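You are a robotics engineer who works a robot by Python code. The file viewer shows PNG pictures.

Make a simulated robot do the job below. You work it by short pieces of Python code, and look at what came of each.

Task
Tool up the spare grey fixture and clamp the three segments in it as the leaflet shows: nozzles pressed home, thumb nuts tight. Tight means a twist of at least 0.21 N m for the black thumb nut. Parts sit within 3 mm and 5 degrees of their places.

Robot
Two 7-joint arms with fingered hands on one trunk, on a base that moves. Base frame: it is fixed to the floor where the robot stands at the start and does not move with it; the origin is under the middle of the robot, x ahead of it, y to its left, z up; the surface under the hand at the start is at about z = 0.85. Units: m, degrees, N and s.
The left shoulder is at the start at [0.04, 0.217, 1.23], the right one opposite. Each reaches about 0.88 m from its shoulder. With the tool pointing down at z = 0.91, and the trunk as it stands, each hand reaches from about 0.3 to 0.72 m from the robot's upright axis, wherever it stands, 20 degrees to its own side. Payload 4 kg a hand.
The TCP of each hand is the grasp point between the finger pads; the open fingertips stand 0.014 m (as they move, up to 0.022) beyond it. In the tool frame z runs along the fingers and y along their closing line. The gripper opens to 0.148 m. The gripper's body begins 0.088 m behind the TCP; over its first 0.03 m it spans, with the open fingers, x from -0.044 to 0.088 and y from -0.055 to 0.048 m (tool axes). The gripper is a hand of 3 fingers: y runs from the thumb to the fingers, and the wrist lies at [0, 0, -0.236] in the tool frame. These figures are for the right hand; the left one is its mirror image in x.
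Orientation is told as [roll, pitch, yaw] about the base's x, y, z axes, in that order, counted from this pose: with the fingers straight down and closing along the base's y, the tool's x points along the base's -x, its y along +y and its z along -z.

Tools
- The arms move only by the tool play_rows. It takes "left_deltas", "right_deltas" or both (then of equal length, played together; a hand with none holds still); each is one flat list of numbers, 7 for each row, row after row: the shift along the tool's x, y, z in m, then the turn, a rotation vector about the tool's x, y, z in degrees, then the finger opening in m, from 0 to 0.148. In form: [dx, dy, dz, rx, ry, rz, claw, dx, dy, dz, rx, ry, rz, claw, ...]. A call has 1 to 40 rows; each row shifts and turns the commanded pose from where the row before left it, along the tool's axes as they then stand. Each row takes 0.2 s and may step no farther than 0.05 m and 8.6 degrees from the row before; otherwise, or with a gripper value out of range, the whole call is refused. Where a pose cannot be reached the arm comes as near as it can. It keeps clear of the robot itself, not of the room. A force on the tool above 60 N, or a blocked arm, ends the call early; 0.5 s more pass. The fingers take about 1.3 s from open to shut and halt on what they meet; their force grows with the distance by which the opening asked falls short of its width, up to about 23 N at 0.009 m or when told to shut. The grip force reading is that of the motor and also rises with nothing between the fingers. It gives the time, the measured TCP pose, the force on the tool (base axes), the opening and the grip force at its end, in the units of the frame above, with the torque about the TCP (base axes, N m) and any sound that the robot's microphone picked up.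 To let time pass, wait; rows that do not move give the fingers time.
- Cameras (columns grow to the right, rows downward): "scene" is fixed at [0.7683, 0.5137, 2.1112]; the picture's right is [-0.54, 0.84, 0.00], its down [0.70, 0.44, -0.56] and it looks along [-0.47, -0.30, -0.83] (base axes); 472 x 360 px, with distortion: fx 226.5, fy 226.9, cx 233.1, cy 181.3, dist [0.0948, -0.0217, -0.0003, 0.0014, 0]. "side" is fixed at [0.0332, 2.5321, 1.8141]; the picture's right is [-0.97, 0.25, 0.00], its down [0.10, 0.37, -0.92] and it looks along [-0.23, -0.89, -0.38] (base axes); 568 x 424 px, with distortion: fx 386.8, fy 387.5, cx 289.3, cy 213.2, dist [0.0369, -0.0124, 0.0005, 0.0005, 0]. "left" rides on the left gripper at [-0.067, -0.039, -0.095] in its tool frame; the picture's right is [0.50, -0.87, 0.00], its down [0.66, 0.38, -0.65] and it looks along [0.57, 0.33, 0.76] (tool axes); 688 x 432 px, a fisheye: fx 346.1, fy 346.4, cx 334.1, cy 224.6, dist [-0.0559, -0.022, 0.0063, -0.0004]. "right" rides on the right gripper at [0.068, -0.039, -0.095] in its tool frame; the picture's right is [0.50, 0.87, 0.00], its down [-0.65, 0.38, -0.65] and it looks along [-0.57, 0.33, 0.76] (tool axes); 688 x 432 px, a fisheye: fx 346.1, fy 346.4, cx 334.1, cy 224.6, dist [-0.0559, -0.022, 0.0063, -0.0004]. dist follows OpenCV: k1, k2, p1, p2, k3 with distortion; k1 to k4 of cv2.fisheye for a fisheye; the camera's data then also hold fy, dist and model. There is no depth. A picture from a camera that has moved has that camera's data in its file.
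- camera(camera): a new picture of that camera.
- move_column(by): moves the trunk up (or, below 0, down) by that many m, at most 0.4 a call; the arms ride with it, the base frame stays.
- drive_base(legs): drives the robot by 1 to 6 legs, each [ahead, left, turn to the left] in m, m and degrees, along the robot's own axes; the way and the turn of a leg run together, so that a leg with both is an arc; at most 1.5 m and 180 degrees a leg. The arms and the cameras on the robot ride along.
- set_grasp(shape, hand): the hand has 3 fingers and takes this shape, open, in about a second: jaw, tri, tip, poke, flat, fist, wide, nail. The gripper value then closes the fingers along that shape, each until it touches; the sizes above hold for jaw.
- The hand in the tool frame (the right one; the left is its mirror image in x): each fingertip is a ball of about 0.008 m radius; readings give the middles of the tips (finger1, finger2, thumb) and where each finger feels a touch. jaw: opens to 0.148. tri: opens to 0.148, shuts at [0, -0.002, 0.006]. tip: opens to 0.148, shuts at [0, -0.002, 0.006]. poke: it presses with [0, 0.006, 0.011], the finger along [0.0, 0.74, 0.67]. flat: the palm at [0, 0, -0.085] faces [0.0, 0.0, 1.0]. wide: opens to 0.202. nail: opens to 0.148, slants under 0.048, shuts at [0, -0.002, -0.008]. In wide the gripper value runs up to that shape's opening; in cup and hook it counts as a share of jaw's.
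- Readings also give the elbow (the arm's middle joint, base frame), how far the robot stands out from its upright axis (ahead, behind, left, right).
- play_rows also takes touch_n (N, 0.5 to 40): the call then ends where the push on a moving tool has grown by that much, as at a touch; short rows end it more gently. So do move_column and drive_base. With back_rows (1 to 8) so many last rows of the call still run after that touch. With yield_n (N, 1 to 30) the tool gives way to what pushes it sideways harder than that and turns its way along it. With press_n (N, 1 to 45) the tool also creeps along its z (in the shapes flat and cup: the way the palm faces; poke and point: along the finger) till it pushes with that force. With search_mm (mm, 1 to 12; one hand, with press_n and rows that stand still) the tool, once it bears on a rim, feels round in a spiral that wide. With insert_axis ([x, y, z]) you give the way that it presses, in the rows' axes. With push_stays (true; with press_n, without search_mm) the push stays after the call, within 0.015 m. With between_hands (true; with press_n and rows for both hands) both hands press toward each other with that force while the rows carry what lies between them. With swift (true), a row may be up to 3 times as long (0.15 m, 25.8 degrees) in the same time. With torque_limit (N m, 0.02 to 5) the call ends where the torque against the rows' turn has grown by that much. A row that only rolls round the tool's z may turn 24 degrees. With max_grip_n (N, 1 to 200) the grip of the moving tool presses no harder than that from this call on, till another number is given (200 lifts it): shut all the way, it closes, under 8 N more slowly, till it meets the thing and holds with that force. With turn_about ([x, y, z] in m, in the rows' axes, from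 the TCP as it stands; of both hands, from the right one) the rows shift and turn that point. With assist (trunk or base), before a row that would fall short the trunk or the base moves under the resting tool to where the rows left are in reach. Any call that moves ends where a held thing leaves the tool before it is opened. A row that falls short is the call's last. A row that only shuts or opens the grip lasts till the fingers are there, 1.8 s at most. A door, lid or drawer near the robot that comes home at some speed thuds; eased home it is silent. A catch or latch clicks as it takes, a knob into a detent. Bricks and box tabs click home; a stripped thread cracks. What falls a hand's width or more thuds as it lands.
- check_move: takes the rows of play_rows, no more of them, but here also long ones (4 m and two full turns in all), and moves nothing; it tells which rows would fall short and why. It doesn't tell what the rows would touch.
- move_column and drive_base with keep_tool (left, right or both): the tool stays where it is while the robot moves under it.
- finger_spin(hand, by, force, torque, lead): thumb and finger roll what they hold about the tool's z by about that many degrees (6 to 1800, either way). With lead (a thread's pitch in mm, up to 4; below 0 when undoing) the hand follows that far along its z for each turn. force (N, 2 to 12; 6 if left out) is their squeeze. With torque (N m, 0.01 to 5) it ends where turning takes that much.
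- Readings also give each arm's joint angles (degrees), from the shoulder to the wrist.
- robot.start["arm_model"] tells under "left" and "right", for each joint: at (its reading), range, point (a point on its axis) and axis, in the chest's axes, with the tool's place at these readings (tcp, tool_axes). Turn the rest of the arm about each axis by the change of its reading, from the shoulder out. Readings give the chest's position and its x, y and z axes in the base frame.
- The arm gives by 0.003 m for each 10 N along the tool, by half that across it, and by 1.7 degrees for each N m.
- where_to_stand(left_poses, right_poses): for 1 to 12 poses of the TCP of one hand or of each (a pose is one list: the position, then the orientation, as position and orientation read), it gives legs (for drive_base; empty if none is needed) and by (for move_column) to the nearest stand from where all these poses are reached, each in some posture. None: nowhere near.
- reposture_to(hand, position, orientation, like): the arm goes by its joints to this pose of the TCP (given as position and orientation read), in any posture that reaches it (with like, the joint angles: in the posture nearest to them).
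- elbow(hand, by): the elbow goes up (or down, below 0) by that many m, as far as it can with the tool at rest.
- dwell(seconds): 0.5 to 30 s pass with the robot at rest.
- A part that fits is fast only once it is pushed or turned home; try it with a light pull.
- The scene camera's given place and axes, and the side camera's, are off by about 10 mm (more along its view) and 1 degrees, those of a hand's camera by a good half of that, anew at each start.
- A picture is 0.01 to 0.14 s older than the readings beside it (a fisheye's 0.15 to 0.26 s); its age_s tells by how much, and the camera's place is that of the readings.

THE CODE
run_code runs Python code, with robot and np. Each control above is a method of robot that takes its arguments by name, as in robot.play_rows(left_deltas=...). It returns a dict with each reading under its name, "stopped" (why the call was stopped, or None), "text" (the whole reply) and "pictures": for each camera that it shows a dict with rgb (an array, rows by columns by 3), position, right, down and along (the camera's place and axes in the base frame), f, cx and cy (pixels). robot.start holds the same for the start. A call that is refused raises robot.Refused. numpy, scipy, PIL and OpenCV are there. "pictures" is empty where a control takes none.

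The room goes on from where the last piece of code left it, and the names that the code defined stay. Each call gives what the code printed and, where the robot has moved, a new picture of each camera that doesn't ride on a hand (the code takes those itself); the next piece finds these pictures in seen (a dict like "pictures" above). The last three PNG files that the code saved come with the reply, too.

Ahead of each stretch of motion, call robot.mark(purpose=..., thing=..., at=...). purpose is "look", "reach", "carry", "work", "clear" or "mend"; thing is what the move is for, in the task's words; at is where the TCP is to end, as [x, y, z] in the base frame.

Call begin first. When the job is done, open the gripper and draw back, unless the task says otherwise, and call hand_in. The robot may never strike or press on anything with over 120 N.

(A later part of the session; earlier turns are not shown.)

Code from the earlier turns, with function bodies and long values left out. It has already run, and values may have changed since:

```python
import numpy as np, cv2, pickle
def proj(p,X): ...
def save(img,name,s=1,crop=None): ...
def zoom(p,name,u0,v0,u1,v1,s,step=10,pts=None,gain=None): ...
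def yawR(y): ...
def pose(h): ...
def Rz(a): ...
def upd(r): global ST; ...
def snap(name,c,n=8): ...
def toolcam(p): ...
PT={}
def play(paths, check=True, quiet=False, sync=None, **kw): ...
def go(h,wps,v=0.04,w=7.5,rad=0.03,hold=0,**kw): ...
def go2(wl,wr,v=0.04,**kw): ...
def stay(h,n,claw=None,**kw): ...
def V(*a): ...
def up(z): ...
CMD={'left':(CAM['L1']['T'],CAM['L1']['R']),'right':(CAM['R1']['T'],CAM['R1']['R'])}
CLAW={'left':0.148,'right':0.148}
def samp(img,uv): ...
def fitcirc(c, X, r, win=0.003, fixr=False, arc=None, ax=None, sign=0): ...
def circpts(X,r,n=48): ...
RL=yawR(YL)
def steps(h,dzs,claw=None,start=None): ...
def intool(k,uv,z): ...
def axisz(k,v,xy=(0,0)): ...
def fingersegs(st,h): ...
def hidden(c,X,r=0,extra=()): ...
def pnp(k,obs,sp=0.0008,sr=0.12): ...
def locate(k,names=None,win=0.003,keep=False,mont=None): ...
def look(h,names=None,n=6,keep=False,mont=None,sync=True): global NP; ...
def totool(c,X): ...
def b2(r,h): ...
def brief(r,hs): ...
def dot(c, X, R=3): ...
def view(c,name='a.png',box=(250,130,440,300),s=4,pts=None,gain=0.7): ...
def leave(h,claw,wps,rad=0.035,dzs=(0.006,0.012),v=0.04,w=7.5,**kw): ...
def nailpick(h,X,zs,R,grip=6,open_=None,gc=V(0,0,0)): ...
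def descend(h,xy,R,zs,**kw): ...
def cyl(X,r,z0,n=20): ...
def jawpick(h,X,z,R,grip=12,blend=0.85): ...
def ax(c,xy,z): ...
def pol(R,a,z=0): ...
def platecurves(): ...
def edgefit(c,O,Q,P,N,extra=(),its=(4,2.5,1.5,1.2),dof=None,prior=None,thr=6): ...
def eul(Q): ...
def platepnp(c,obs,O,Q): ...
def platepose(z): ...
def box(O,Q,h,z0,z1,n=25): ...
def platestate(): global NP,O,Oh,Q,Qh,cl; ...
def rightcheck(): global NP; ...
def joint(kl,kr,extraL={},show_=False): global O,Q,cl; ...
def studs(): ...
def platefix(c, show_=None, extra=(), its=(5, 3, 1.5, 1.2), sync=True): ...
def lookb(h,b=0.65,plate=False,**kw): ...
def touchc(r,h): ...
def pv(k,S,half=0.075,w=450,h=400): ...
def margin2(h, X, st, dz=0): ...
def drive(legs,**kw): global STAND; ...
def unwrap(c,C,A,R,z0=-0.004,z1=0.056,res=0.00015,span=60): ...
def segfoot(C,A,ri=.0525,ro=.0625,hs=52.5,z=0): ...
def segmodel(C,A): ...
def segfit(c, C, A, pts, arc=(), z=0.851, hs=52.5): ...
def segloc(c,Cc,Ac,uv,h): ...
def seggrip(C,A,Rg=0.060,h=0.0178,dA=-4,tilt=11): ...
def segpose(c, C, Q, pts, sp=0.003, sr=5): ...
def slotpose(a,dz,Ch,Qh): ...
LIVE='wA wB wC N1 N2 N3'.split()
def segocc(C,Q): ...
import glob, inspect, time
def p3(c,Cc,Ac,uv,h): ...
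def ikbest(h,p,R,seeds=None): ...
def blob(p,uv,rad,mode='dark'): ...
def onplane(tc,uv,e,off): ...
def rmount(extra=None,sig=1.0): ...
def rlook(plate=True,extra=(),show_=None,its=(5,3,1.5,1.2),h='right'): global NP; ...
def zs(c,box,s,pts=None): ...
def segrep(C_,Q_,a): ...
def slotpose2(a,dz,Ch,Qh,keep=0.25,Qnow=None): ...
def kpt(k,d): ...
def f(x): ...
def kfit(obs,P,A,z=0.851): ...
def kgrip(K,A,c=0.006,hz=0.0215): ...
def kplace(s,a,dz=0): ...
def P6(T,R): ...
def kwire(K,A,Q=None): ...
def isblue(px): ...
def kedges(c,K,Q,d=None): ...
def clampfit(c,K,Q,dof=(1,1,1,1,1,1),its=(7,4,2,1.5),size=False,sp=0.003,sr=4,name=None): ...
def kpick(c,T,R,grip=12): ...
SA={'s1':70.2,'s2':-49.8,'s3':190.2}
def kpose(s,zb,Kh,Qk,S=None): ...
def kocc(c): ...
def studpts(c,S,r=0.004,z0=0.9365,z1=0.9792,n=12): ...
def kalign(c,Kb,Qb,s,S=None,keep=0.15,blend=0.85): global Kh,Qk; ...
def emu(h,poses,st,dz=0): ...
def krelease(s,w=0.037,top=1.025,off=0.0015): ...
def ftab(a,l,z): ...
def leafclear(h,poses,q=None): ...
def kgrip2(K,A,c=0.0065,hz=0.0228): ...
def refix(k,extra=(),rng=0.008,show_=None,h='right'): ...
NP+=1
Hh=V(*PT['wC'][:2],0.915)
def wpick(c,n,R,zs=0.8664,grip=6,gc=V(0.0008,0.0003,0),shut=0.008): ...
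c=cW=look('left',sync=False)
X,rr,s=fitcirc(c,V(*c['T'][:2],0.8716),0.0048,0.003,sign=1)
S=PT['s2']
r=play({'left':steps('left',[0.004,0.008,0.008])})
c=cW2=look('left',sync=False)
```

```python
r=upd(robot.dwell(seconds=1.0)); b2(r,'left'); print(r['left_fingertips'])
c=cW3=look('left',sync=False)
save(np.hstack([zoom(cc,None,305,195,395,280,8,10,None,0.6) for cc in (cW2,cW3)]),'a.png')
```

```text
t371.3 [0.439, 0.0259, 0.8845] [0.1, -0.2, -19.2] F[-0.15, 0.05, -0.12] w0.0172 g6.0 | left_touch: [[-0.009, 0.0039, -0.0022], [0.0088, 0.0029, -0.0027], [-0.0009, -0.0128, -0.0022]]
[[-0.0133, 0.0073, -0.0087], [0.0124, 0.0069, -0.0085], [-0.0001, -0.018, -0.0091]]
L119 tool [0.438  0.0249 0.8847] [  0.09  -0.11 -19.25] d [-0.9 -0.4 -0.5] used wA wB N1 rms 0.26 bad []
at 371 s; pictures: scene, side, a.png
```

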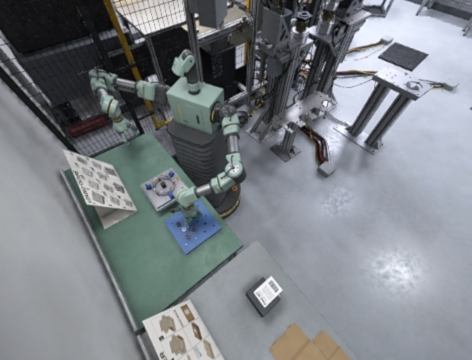

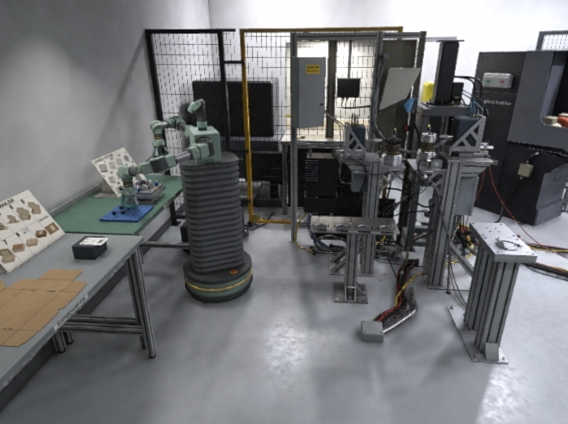

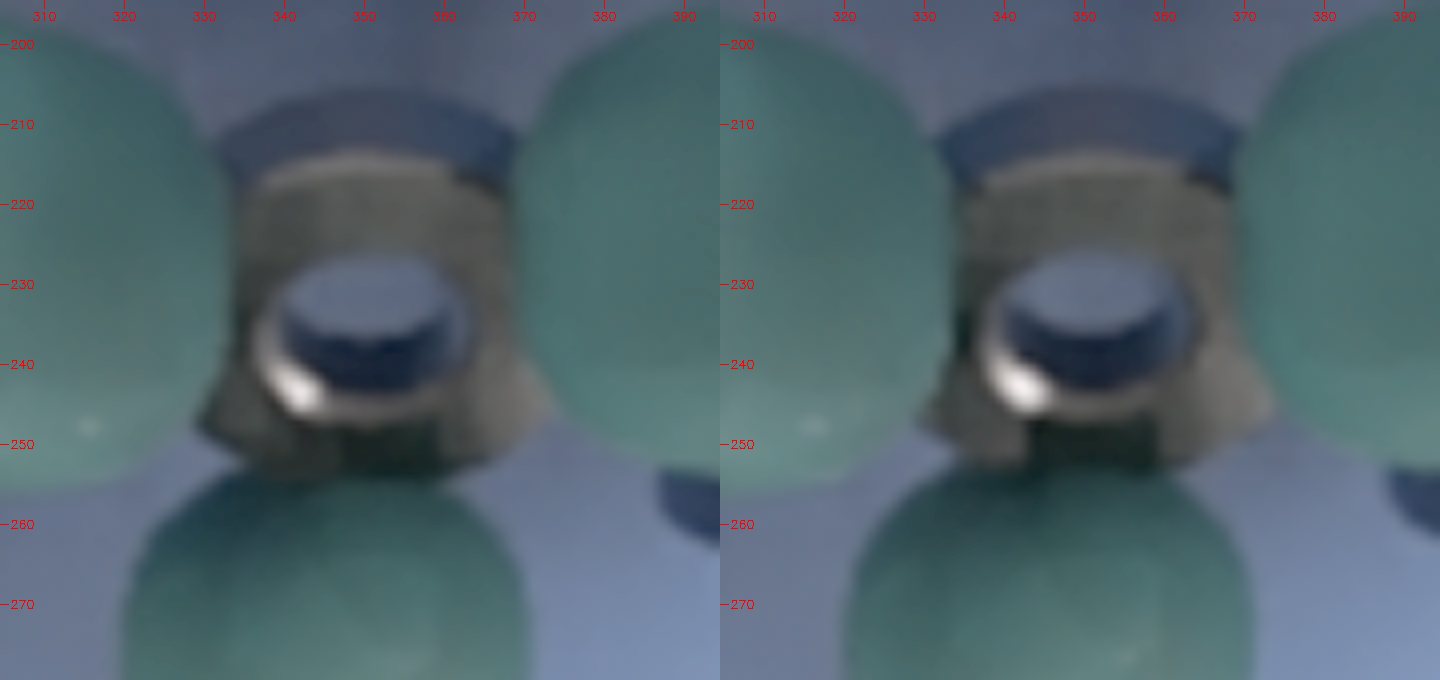

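```python
def wloc(c,z=-0.0033,name=None):
    # washer's top centre in the tool frame from its outline
    tc=toolcam(c); X0=V(0.001,-0.001,z); img=cv2.GaussianBlur(c['rgb'].astype(np.float32),(0,0),0.6); best=[]
    an=np.linspace(0,2*np.pi,48,endpoint=False); E=np.c_[np.cos(an),np.sin(an),0*an]; d=tc['position'][:2]/np.linalg.norm(tc['position'][:2]); near=E[:,:2]@d
    def sc(x,y):
        X=V(x,y,z); s=0
        for rr,m,w,dz in ((0.0100,near>0.8,1.0,0.0003),(0.0100,near>0.8,1.0,0.005),(0.0048,near>0.3,1.0,0.0003),(0.0048,np.abs(near)<0.5,1.0,0.0003),(0.0048,near<-0.6,1.0,0.005)):
            P=X+V(0,0,dz); g=np.linalg.norm(samp(img,proj(tc,P+(rr+0.0003)*E[m])[None])-samp(img,proj(tc,P+(rr-0.0003)*E[m])[None]),axis=-1); s+=w*np.sqrt(g).mean()
        return s
    g=np.arange(-0.004,0.0041,0.0004); b=max((sc(X0[0]+i,X0[1]+j),X0[0]+i,X0[1]+j) for i in g for j in g); g=np.arange(-0.0004,0.00041,0.0001); b=max((sc(b[1]+i,b[2]+j),b[1]+i,b[2]+j) for i in g for j in g)
    X=V(b[1],b[2],z)
    if name: return X,zoom(c,None,300,185,400,280,7,10,proj(tc,np.vstack([circpts(X,0.0048,16),circpts(X,0.01,24),circpts(X+up(0.005),0.01,24)])),0.6)
    return X
Wh,im=wloc(cW3,name=1); print(Wh*1000,touchc(r,'left'))
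def wcarry(s,Wh,R=RL,zt=1.003):
    S=PT[s]; T1=V(S[0],S[1],0)-R@V(Wh[0],Wh[1],0)+up(0.9868); p0=CMD['left'][0]; d=T1-p0; d[2]=0; d/=np.linalg.norm(d)
    return go('left',[(V(p0[0],p0[1],zt)+0.02*d,None,None),(V(T1[0],T1[1],zt),R,None),(T1,R,None)],v=0.036,rad=[0.045,0.012])
r=wcarry('s2',Wh); print(r['left_joint angles'],r['left_fingertips'])
def llook(show_=None,extra=()):
    global NP
    NP+=1; k='L%d'%NP; snap(k,'left',8); return refix(k,extra,rng=0.005,show_=show_,h='left')
c=cW4=llook('b.png')
Wh,im2=wloc(c,name=1); print(Wh*1000,((c['T']+c['R']@Wh-PT['s2'])*1000).round(1))
save(np.hstack([im,im2,zoom(c,None,300,150,400,245,7,10,proj(c,np.vstack([studpts(c,PT['s2'],z0=0.9603),circpts(PT['s2'],0.003,12)])),0.6)]),'a.png')
```

```text
[ 1.2 -2.2 -3.3] [-0.00041751 -0.0022516 ]
t374.5 [0.4405, -0.2827, 0.9855] [0.1, -0.2, -19.2] F[0.5, 0.4, -0.5] w0.0172 g5.8 | left_touch: [[-0.009, 0.0031, -0.0022], [0.0087, 0.0023, -0.0025], [-0.0009, -0.0133, -0.0021]]
[94.2, -2.0, -97.8, 72.2, -115.0, 100.7, -73.3] [[-0.0126, 0.006, -0.009], [0.0128, 0.0055, -0.009], [-0.0005, -0.0182, -0.008]]
L120 [4.5128 0.     0.    ] plate fix [ 0.4397 -0.2837  0.9861] [  0.42   0.12 -19.27] moved [-0.2 -0.8 -0.2] vs cmd [ 0.7 -1.  -0.7] [0.42 0.12 0.23] (78, 0.1)
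[ 0.9 -2.7 -3.3] [ 0.8 -1.6 10.2]
at 374 s; pictures: scene, side, b.png
```

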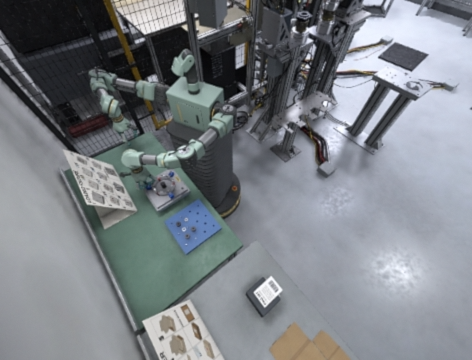

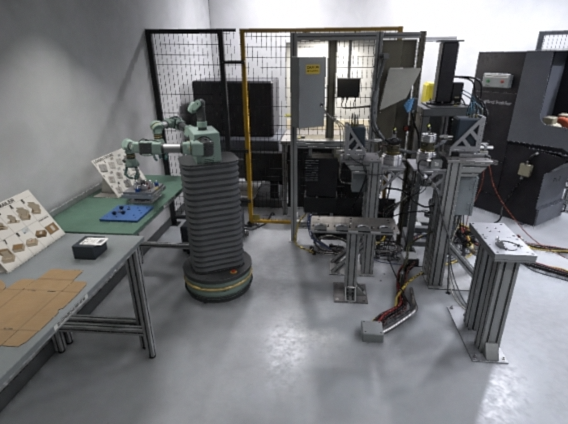

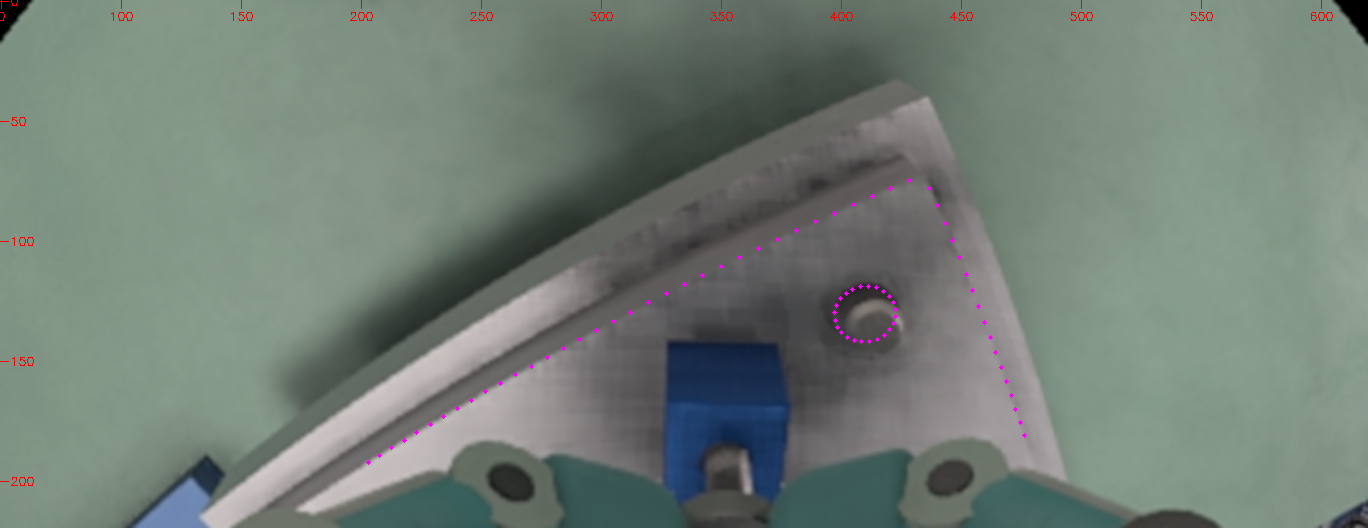

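```python
c=cW4
im3=zoom(c,None,300,150,400,245,7,10,proj(c,np.vstack([studpts(c,PT['s2'],z0=0.9603),circpts(PT['s2'],0.003,12)])),0.6)
print(im.shape,im2.shape,im3.shape)
save(np.hstack([im2,im3]),'c.png')
```

```text
(665, 700, 3) (665, 700, 3) (665, 700, 3)
at 374 s; pictures: c.png
```

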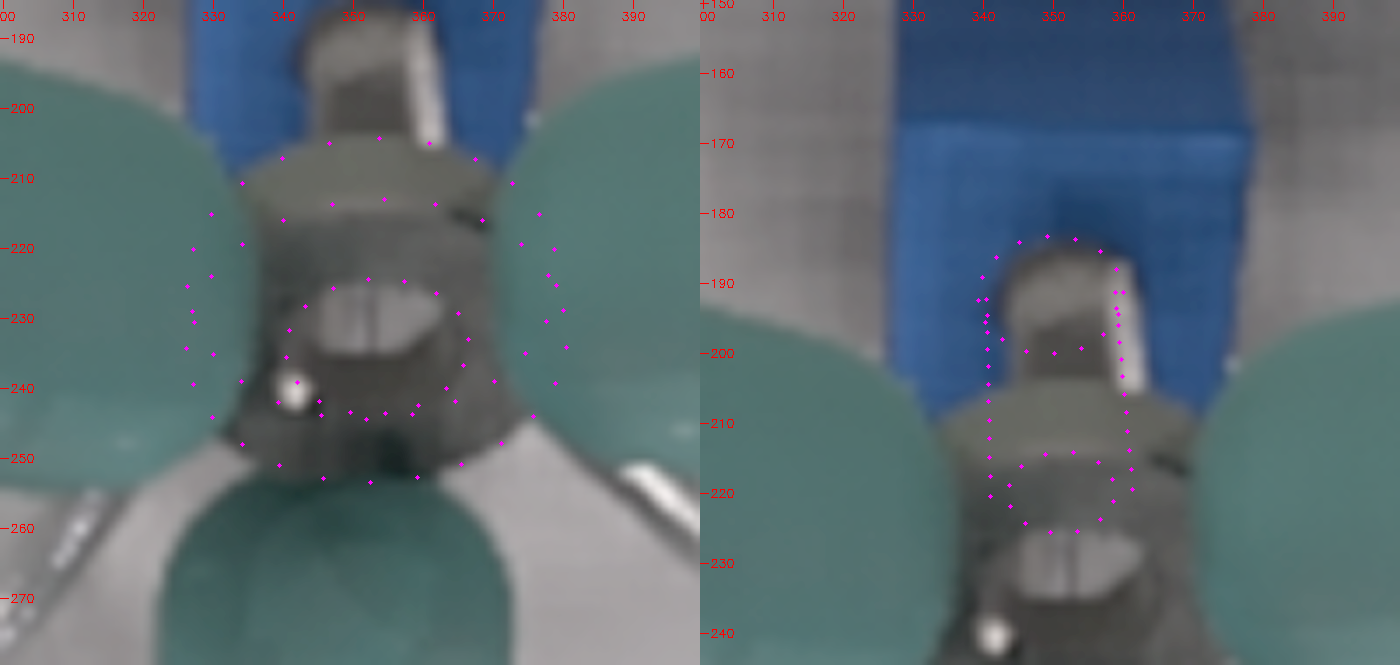

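```python
def studmeas(c,s,ztop=0.9603,name=None,rng=(0.003,0.011)):
    # lateral place from the stud's two outlines, depth from the clamp's top face
    K,Q=clampfit(c,V(*PT[s][:2],0.9365),Rz(SA[s]+180),dof=(1,1,0,0,0,1),its=(6,3,1.5)); S=K.copy(); S[2]=PT[s][2]
    v=c['position']-S; v[2]=0; v/=np.linalg.norm(v); e=V(-v[1],v[0],0); img=cv2.GaussianBlur(c['rgb'].astype(np.float32),(0,0),0.5)
    zs_=ztop+np.linspace(*rng,8); best=[]
    for d in np.arange(-0.002,0.002,0.00005):
        for rr in (0.0036,0.0037,0.0038,0.0039,0.004):
            g=0
            for k in(-1,1):
                P=np.array([V(S[0],S[1],z)+(d+k*rr)*e for z in zs_]); A_=samp(img,proj(c,P+k*0.0003*e)[None]); B_=samp(img,proj(c,P-k*0.0003*e)[None]); g+=np.sqrt(np.maximum(0,(A_[...,2]-A_[...,0])-(B_[...,2]-B_[...,0]))).mean()
            best.append((g,d,rr))
    b=max(best); S2=S+b[1]*e
    print(s,'clamp',((S-PT[s])*1000).round(1),'yaw %.1f'%((eul(Q)[2]-SA[s]-180+180)%360-180),'stud side %.2f r %.1f score %.1f'%(b[1]*1000,b[2]*1000,b[0]))
    if name: return S2,zoom(c,None,300,150,400,245,7,10,proj(c,np.vstack([studpts(c,S2,r=b[2],z0=ztop),circpts(S2,0.003,12)])),0.6)
    return S2
S,im3=studmeas(cW4,'s2',name=1,rng=(0.001,0.007)); print(((cW4['T']+cW4['R']@Wh-S)*1000).round(1)); save(im3,'c.png')
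```

```text
clamp n 84 med 0.24 dims [26.  22.  23.8] hole d 9.4 shift [-1.1  0.2 -0. ] rot [ 0.  -0.  -1.2]
s2 clamp [-1.1  0.2  0. ] yaw -1.2 stud side -0.70 r 4.0 score 9.2
[ 2.4 -1.3 10.2]
at 374 s; pictures: c.png
```

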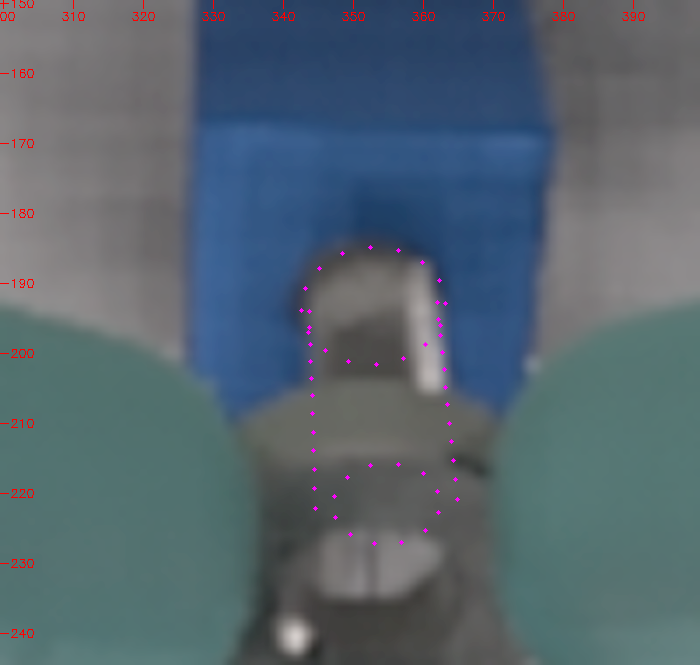

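```python
def wdown(c,Wh,S,zs,blend=0.85,touch=2.0):
    p0,R=CMD['left']; e=c['T']+c['R']@Wh-S; t=p0-blend*V(e[0],e[1],0); dz=0.7*(c['T'][2]-p0[2])
    return play({'left':([(V(t[0],t[1],z-dz),R) for z in zs],[CLAW['left']]*len(zs))},touch_n=touch)
r=wdown(cW4,Wh,S,(0.985,0.9835,0.982,0.9805,0.979,0.977,0.974))
c=cW5=llook()
Wh,im2=wloc(c,name=1); print(Wh*1000,((c['T']+c['R']@Wh-PT['s2'])*1000).round(1))
zoom(c,'c.png',290,160,410,290,7,10,None,0.6)
```

```text
t375.9 [0.4386, -0.2813, 0.9832] [0.1, -0.2, -19.2] F[-0.2, -1.5, 1.4] w0.0172 g6.0 STOP stopped in row 5 (left hand): the force on the tool changed by as much as was asked; the commanded pose now li | left_touch: [[-0.0086, 0.0032, -0.0022], [0.0088, 0.0014, -0.0022], [-0.0005, -0.0129, -0.0021]]
L121 [ 4.5765e+00  0.0000e+00 -1.0000e-03] plate fix [ 0.4372 -0.2813  0.9814] [  0.44   0.17 -19.4 ] moved [-0.8  0.1 -1.2] vs cmd [-1.4 -0.  -1.8] [ 0.34  0.37 -0.2 ] (79, 0.11)
[ 1.2 -1.7 -3.3] [-1.7  1.9  5.4]
at 376 s; pictures: scene, side, c.png
```

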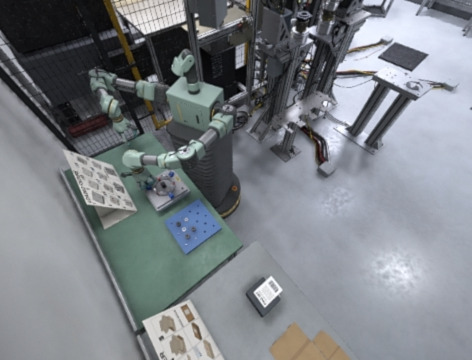

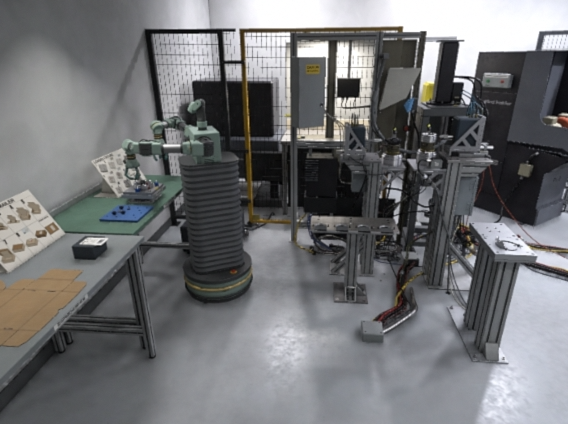

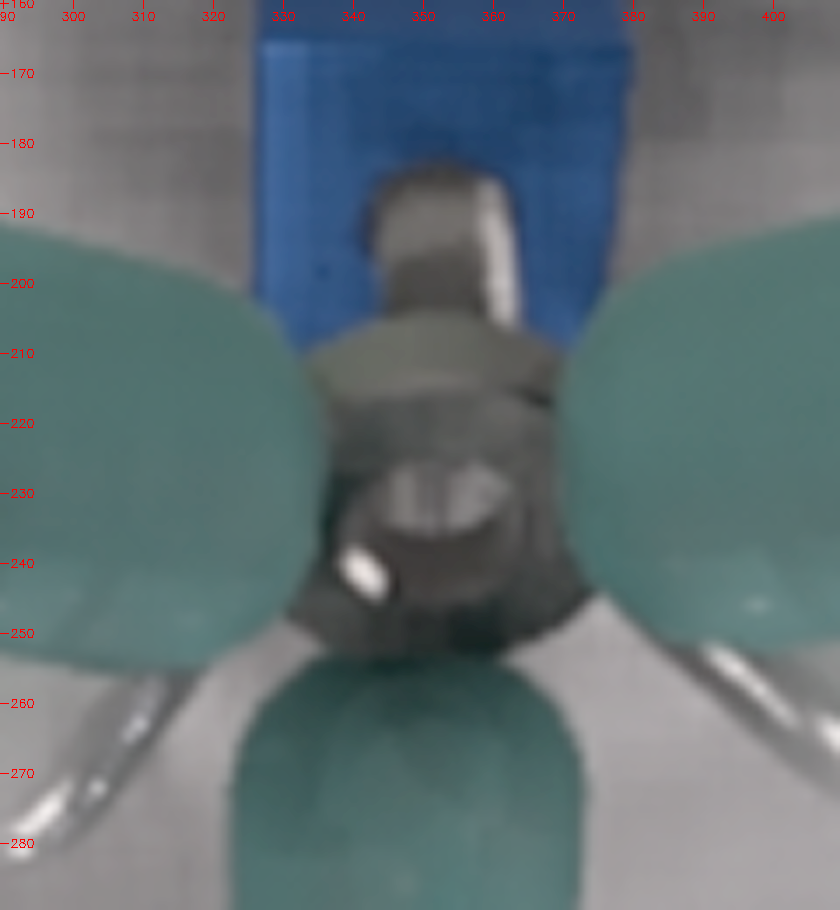

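```python
S,im3=studmeas(cW5,'s2',name=1,rng=(0.001,0.008)); e=cW5['T']+cW5['R']@Wh-S; print((e*1000).round(1), (cW5['T']+cW5['R']@V(0.001,-0.0025,-0.0033)-S)*1000)
save(np.hstack([im2,im3]),'c.png')
```

```text
clamp n 73 med 0.21 dims [26.  22.  23.8] hole d 9.6 shift [-1.1 -0.2  0. ] rot [-0.   0.  -0.6]
s2 clamp [-1.1 -0.2  0. ] yaw -0.6 stud side -0.60 r 4.0 score 9.4
[-0.1  2.4  5.4] [-0.1727308   1.62598719  5.4311048 ]
at 376 s; pictures: c.png
```

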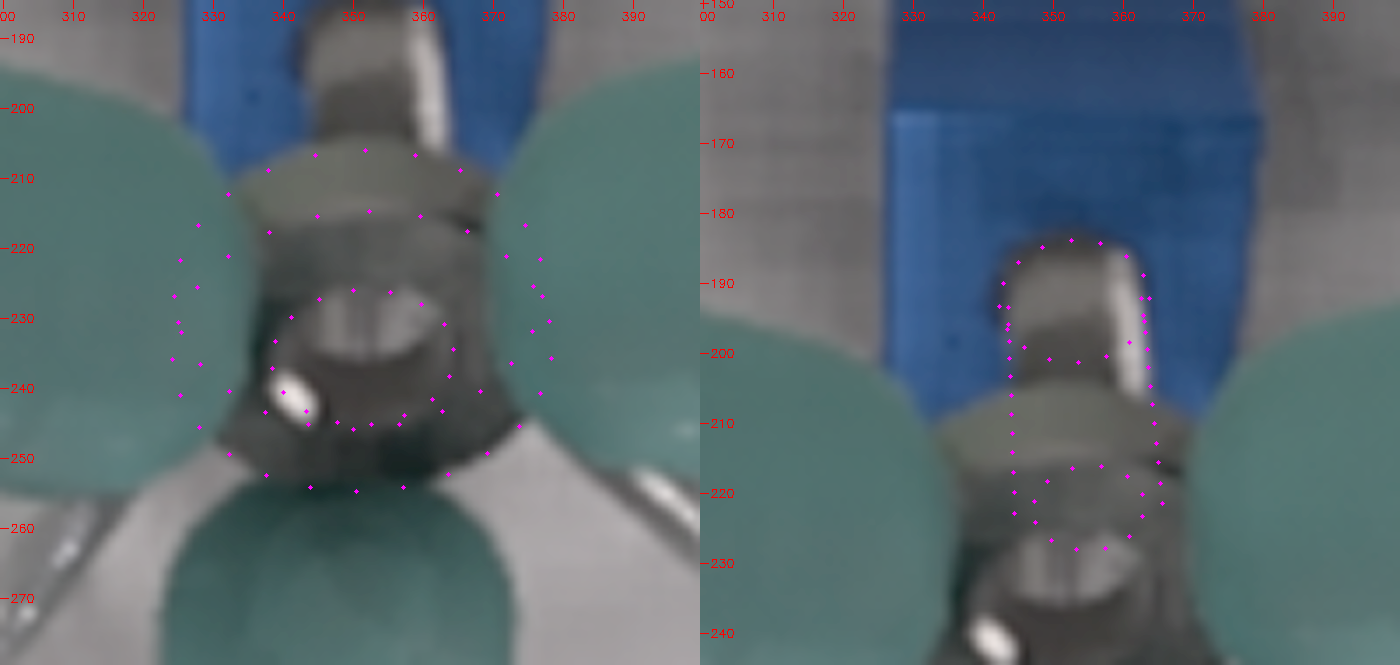

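```python
p0,R=CMD['left']; t=p0+V(0.0003,-0.0018,0)
r=play({'left':([(t+up(z),R) for z in (0.0004,0.0,-0.0012,-0.0026,-0.0045,-0.007,-0.010)],[CLAW['left']]*7)},touch_n=2.5)
c=cW5=llook()
Wh,im2=wloc(c,name=1); print(Wh*1000,((c['T']+c['R']@Wh-PT['s2'])*1000).round(1))
zoom(c,'c.png',290,160,410,290,7,10,None,0.6)
```

```text
t377.8 [0.4376, -0.2837, 0.9722] [0.1, 0.0, -19.3] F[-0.1, -0.8, 0.8] w0.0172 g3.9 | left_touch: [[-0.0097, 0.0028, -0.0012], [0.0095, 0.0027, -0.0016], [0.0013, -0.011, -0.0014]]
L122 [4.0687e+00 1.0000e-03 0.0000e+00] plate fix [ 0.4374 -0.2838  0.9724] [  0.46   0.24 -19.48] moved [-0.2 -0.2  0.9] vs cmd [-1.5 -0.7 -0.8] [ 0.36  0.44 -0.28] (64, 0.11)
[ 4.8  0.3 -3.3] [-4.2  2.5 -3.6]
at 378 s; pictures: scene, side, c.png
```

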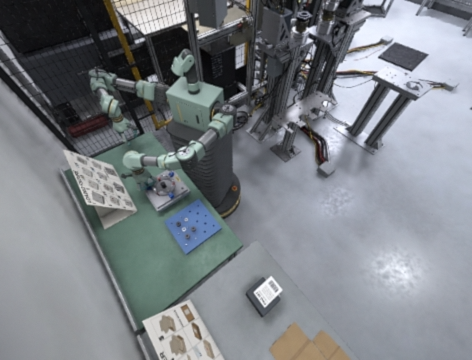

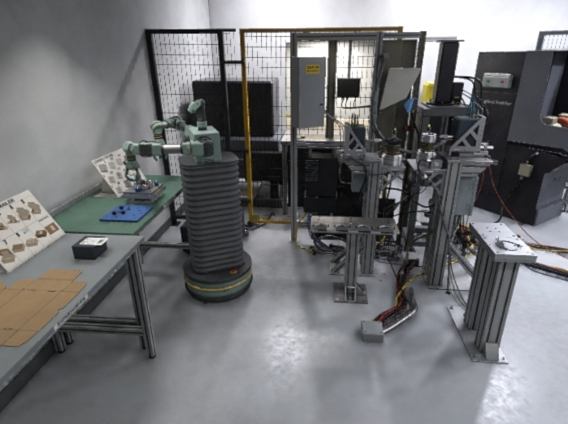

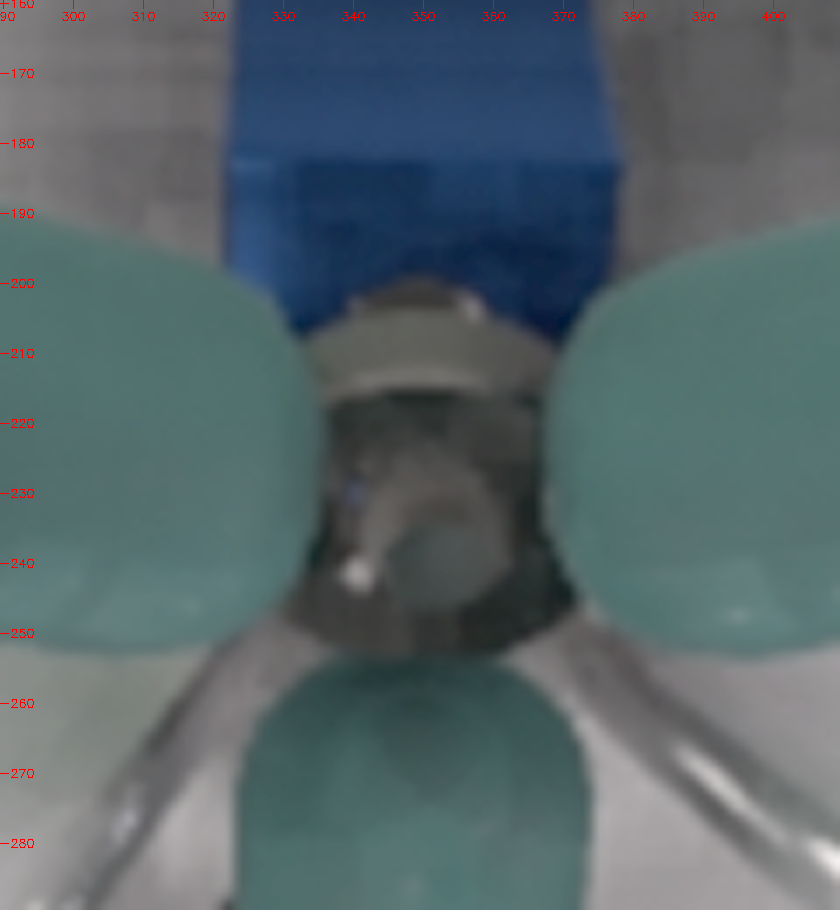

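```python
def wfinish(zs,top=1.005):
    p0,R=CMD['left']
    r=play({'left':([(p0-up(z),R) for z in zs],[CLAW['left']]*len(zs))},touch_n=2.0)
    p0=CMD['left'][0]; robot.mark(purpose='clear',thing='washer',at=[float(p0[0]),float(p0[1]),top])
    rows=[(p0+up(z),R) for z in (0.0003,0.0006,0.003,0.011,0.024)]+[(V(p0[0],p0[1],top-0.006),R),(V(p0[0],p0[1],top),R)]
    return play({'left':(rows,[0.024,0.026,0.026,0.026,0.027,0.029,0.029])})
r=wfinish((0.003,0.006,0.008,0.0095,0.0108))
c=cW6=llook()
K,Q=clampfit(c,V(*PT['s2'][:2],0.9365),Rz(SA['s2']+180),dof=(1,1,0,0,0,1),its=(6,3,1.5)); print((K-PT['s2'])*1000,eul(Q))
zoom(c,'c.png',290,110,410,240,7,10,proj(c,np.vstack([circpts(V(K[0],K[1],0.9653),0.01,24),circpts(V(K[0],K[1],0.9792),0.003,10)])),0.6)
```

```text
t379.4 [0.4373, -0.2834, 0.9639] [0.1, 0.0, -19.3] F[0.5, -0.3, -0.4] w0.0174 g5.4 STOP stopped in row 5 (left hand): the force on the tool changed by as much as was asked; the commanded pose now li | left_touch: [[-0.0081, 0.003, -0.0012], [0.0087, 0.0031, -0.0015], [-0.0005, -0.0124, -0.0025]]
t382.3 [0.4388, -0.2837, 1.0058] [0.1, -0.1, -19.3] F[-0.2, -0.3, 1.1] w0.0293 g0.1
L123 [4.9819e+00 1.0000e-03 1.0000e-03] plate fix [ 0.4382 -0.2842  1.0048] [  0.21   0.04 -19.26] moved [-0.5 -0.8 -0.3] vs cmd [ 0.9 -0.8 -0.2] [ 0.11  0.24 -0.06] (115, 0.1)
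clamp n 77 med 0.21 dims [26.  22.  23.8] hole d 15.5 shift [-1.   0.1 -0. ] rot [ 0.  -0.  -0.8]
[ -1.00413987   0.12983138 -42.73968881] [  0.    0.  129.4]
at 382 s; pictures: scene, side, c.png
```

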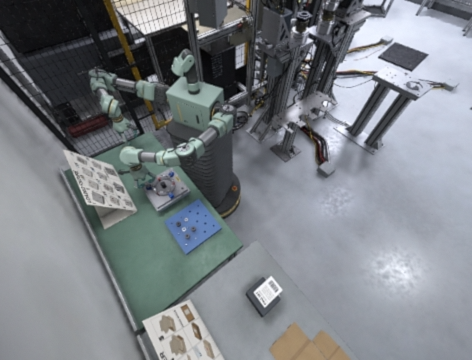

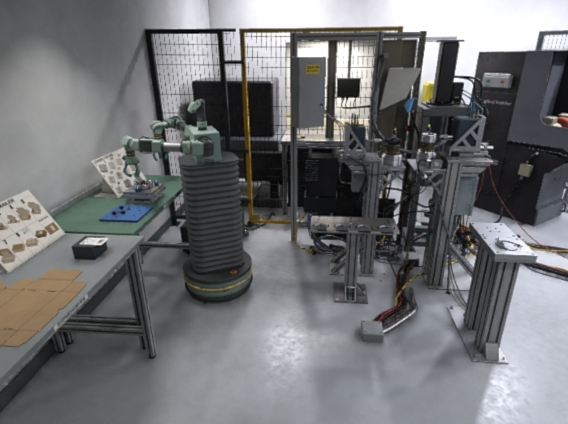

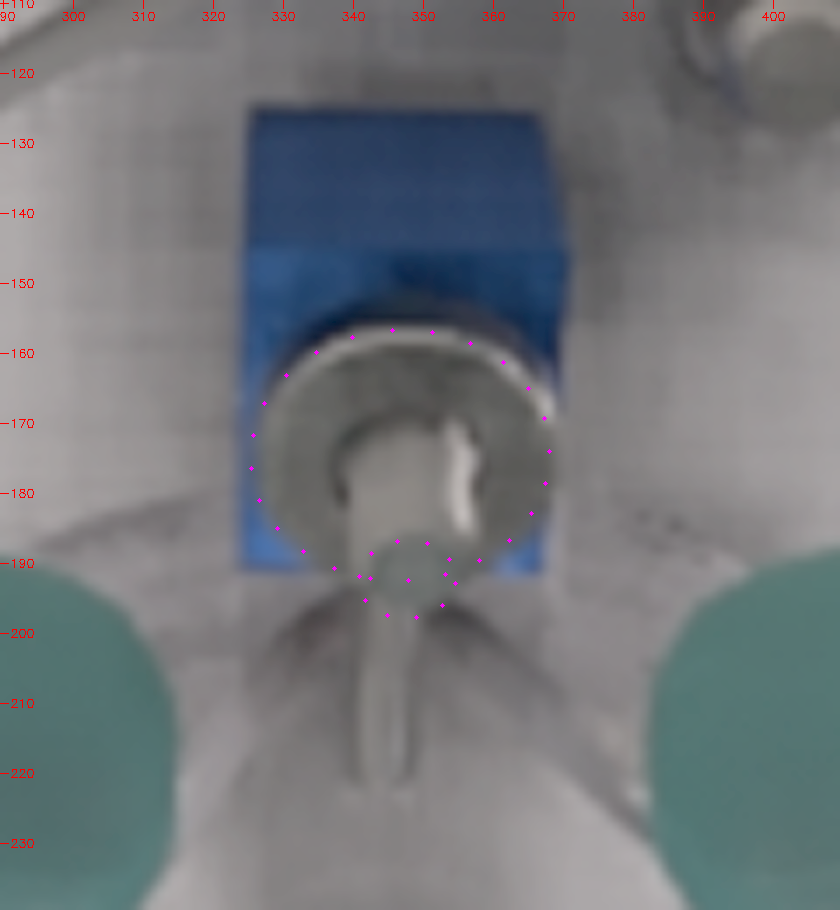

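```python
PT['s2']=PT['s2']+V(-0.0013,-0.0001,0)
RB=yawR(-17); Hh=V(*PT['wB'][:2],0.912)
robot.mark(purpose='reach',thing='washer 2',at=[float(Hh[0]),float(Hh[1]),0.8665])
r=go('left',[(V(Hh[0],Hh[1]-0.035,1.005),RB,0.028),(Hh,RB,0.028)],v=0.04,rad=0.06)
c=look('left',sync=False,mont='b.png'); print(((c['T']-CMD['left'][0])*1000).round(1))
zoom(c,'a.png',100,0,600,300,2.4,50,proj(c,[PT[n] for n in PT if n.startswith(('w','N','pg'))]),0.8)
```

```text
t385.2 [0.4653, -0.0003, 0.9118] [0.0, -0.2, -17.4] F[0.2, -0.7, 0.0] w0.0293 g0.1
L124 tool [ 4.645e-01 -1.000e-04  9.119e-01] [ -0.04  -0.14 -17.37] d [-0.5 -0.1  0.6] used wA wB N1 N3 rms 0.30 bad []
[ 0.5  0.5 -0.1]
at 385 s; pictures: scene, side, b.png, a.png
```

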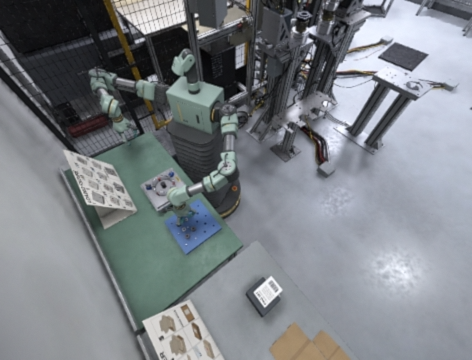

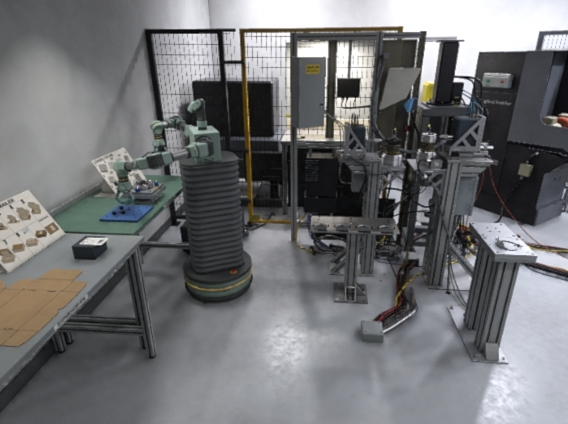

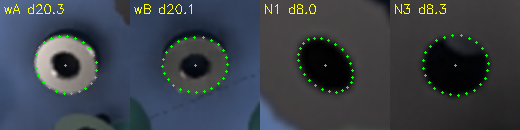

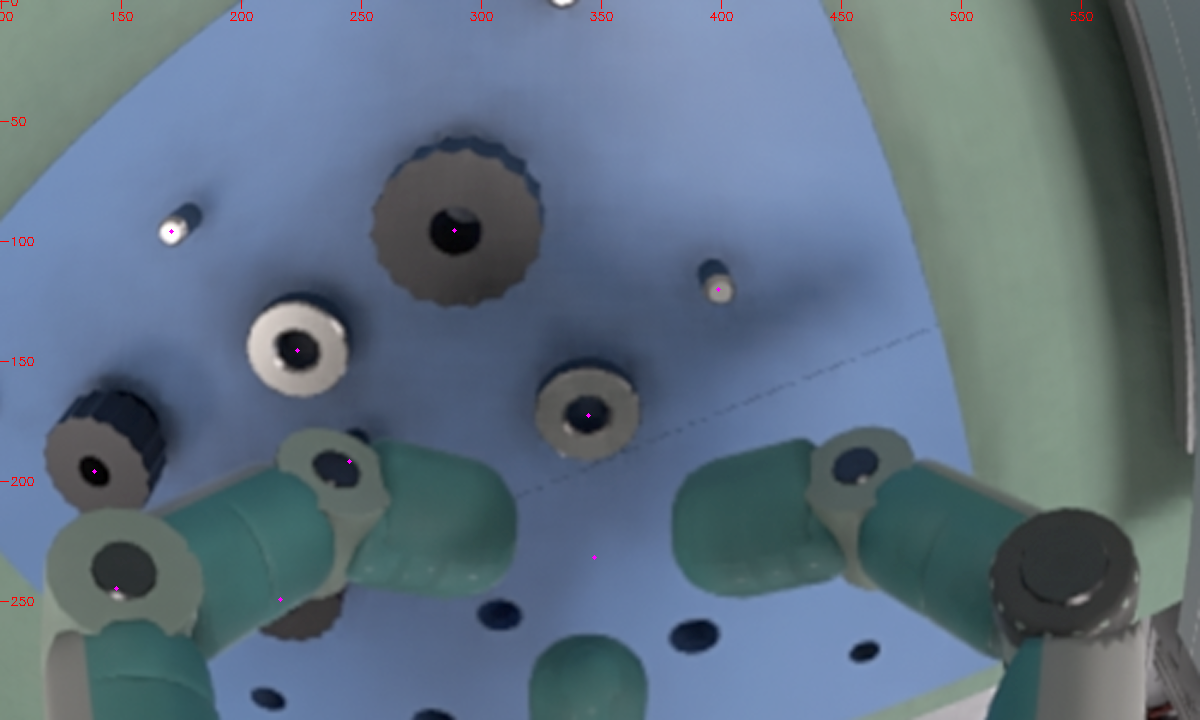

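```python
r=wpick(c,'wB',RB,gc=V(0.001,-0.0005,0))
S=PT['s3']; robot.mark(purpose='carry',thing='washer 2',at=[float(S[0]),float(S[1]),0.962])
assert touchc(r,'left') is not None
r=play({'left':steps('left',[0.004,0.008,0.008])}); print(r['left_fingertips'],touchc(r,'left'))
c=cW2=look('left',sync=False); print(((c['T']-CMD['left'][0])*1000).round(1))
Wh,im=wloc(c,name=1); print(Wh*1000); save(im,'a.png')
```

```text
t387.0 [0.4663, 0.0, 0.8685] [0.0, -0.2, -17.3] F[0.4, 0.1, -0.6] w0.0293 g0.0
t388.2 [0.4659, -0.0007, 0.8657] [0.0, -0.2, -17.3] F[0.03, -0.03, 1.26] w0.0287 g0.0 | left_touch: [-, [0.0175, 0.0081, -0.0008], [0.0001, -0.022, -0.0011]]
t389.3 [0.4664, 0.0005, 0.8653] [0.0, -0.2, -17.4] F[0.3, 0.14, 0.92] w0.019 g5.7 | left_touch: [[-0.009, 0.0062, -0.0062], [0.0088, 0.0057, -0.007], [-0.0006, -0.0099, -0.0073]]
[[-0.0139, 0.0077, -0.009], [0.0146, 0.0082, -0.0089], [-0.0004, -0.0163, -0.0095]]
t390.5 [0.4663, 0.0003, 0.8845] [0.0, -0.2, -17.3] F[0.3, 0.5, -1.0] w0.0174 g5.4 | left_touch: [[-0.0073, 0.0056, -0.0018], [0.0105, 0.0038, -0.0016], [0.0003, -0.0115, -0.0025]]
[[-0.0129, 0.0078, -0.0098], [0.0146, 0.0082, -0.0089], [-0.0004, -0.0163, -0.0095]] [ 0.00103    -0.00093667]
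L125 tool [ 4.651e-01 -2.000e-04  8.845e-01] [ -0.03  -0.22 -17.33] d [-0.1 -0.5 -0.2] used N3 rms 0.02 bad []
[ 0.   0.2 -0.8]
[ 4.8  1.9 -3.3]
at 390 s; pictures: scene, side, a.png
```

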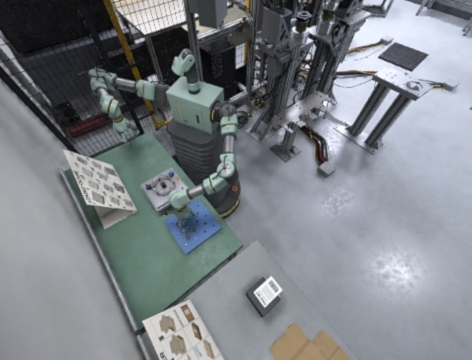

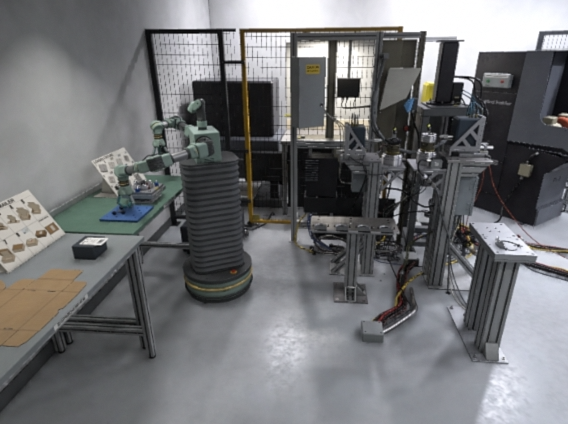

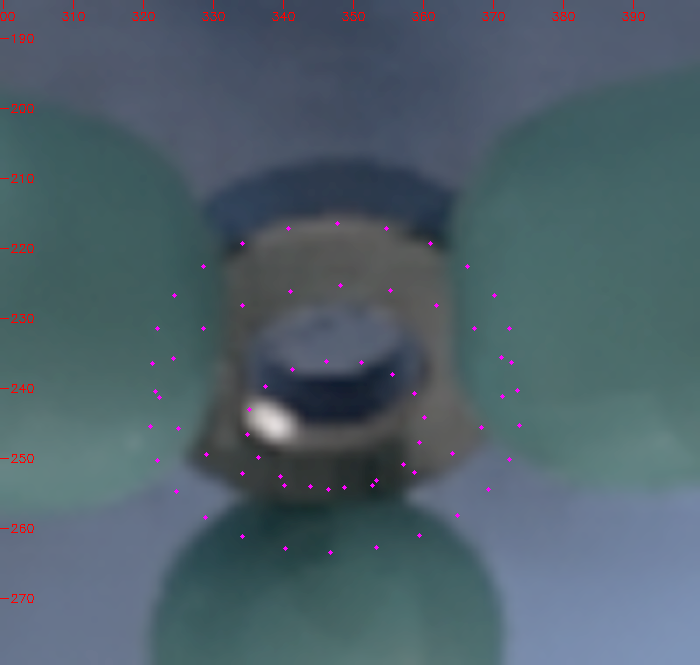

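```python
s_=inspect.getsource(wloc).replace("def wloc(c,z=-0.0033,name=None):","def wloc(c,z=-0.0033,name=None,x0=(0.0012,-0.001)):").replace("X0=V(0.001,-0.001,z)","X0=V(x0[0],x0[1],z)").replace("np.arange(-0.004,0.0041,0.0004)","np.arange(-0.002,0.0021,0.0004)")
exec(s_)
Wh,im=wloc(cW2,name=1); print(Wh*1000)
r=wcarry('s3',Wh); print(r['left_joint angles'],touchc(r,'left'))
c=cW4=llook('b.png')
Wh,im2=wloc(c,name=1,x0=Wh[:2]); S,im3=studmeas(c,'s3',name=1,rng=(0.001,0.007)); print(Wh*1000,((c['T']+c['R']@Wh-PT['s3'])*1000).round(1),((c['T']+c['R']@Wh-S)*1000).round(1))
save(np.hstack([im2,im3]),'c.png')
```

```text
[ 1.2 -0.3 -3.3]
t393.5 [0.2972, -0.2304, 0.9859] [0.1, 0.1, -19.5] F[0.5, -0.1, 0.3] w0.0166 g6.2 | left_touch: [[-0.0081, 0.0057, -0.0014], [0.0102, 0.0035, -0.002], [0.0003, -0.0108, -0.0025]]
[93.9, 11.8, -95.8, 114.0, -120.1, 101.1, -45.5] [ 0.0004571  -0.00033184]
L126 [ 6.0652e+00 -1.0000e-03  1.0000e-03] plate fix [ 0.2973 -0.2306  0.987 ] [ -0.13  -0.34 -19.63] moved [ 0.2 -0.7  1. ] vs cmd [0.3 3.2 0.2] [-0.13 -0.34 -0.13] (87, 0.12)
clamp n 105 med 0.28 dims [26.  22.  23.8] hole d 9.4 shift [-1.1  0.8 -0. ] rot [-0.  0.  1.]
s3 clamp [-1.1  0.8  0. ] yaw 1.0 stud side -0.65 r 4.0 score 9.6
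[ 1.1 -0.3 -3.3] [ 0.4  3.2 11.1] [ 2.   2.9 11.1]
at 393 s; pictures: scene, side, b.png, c.png
```

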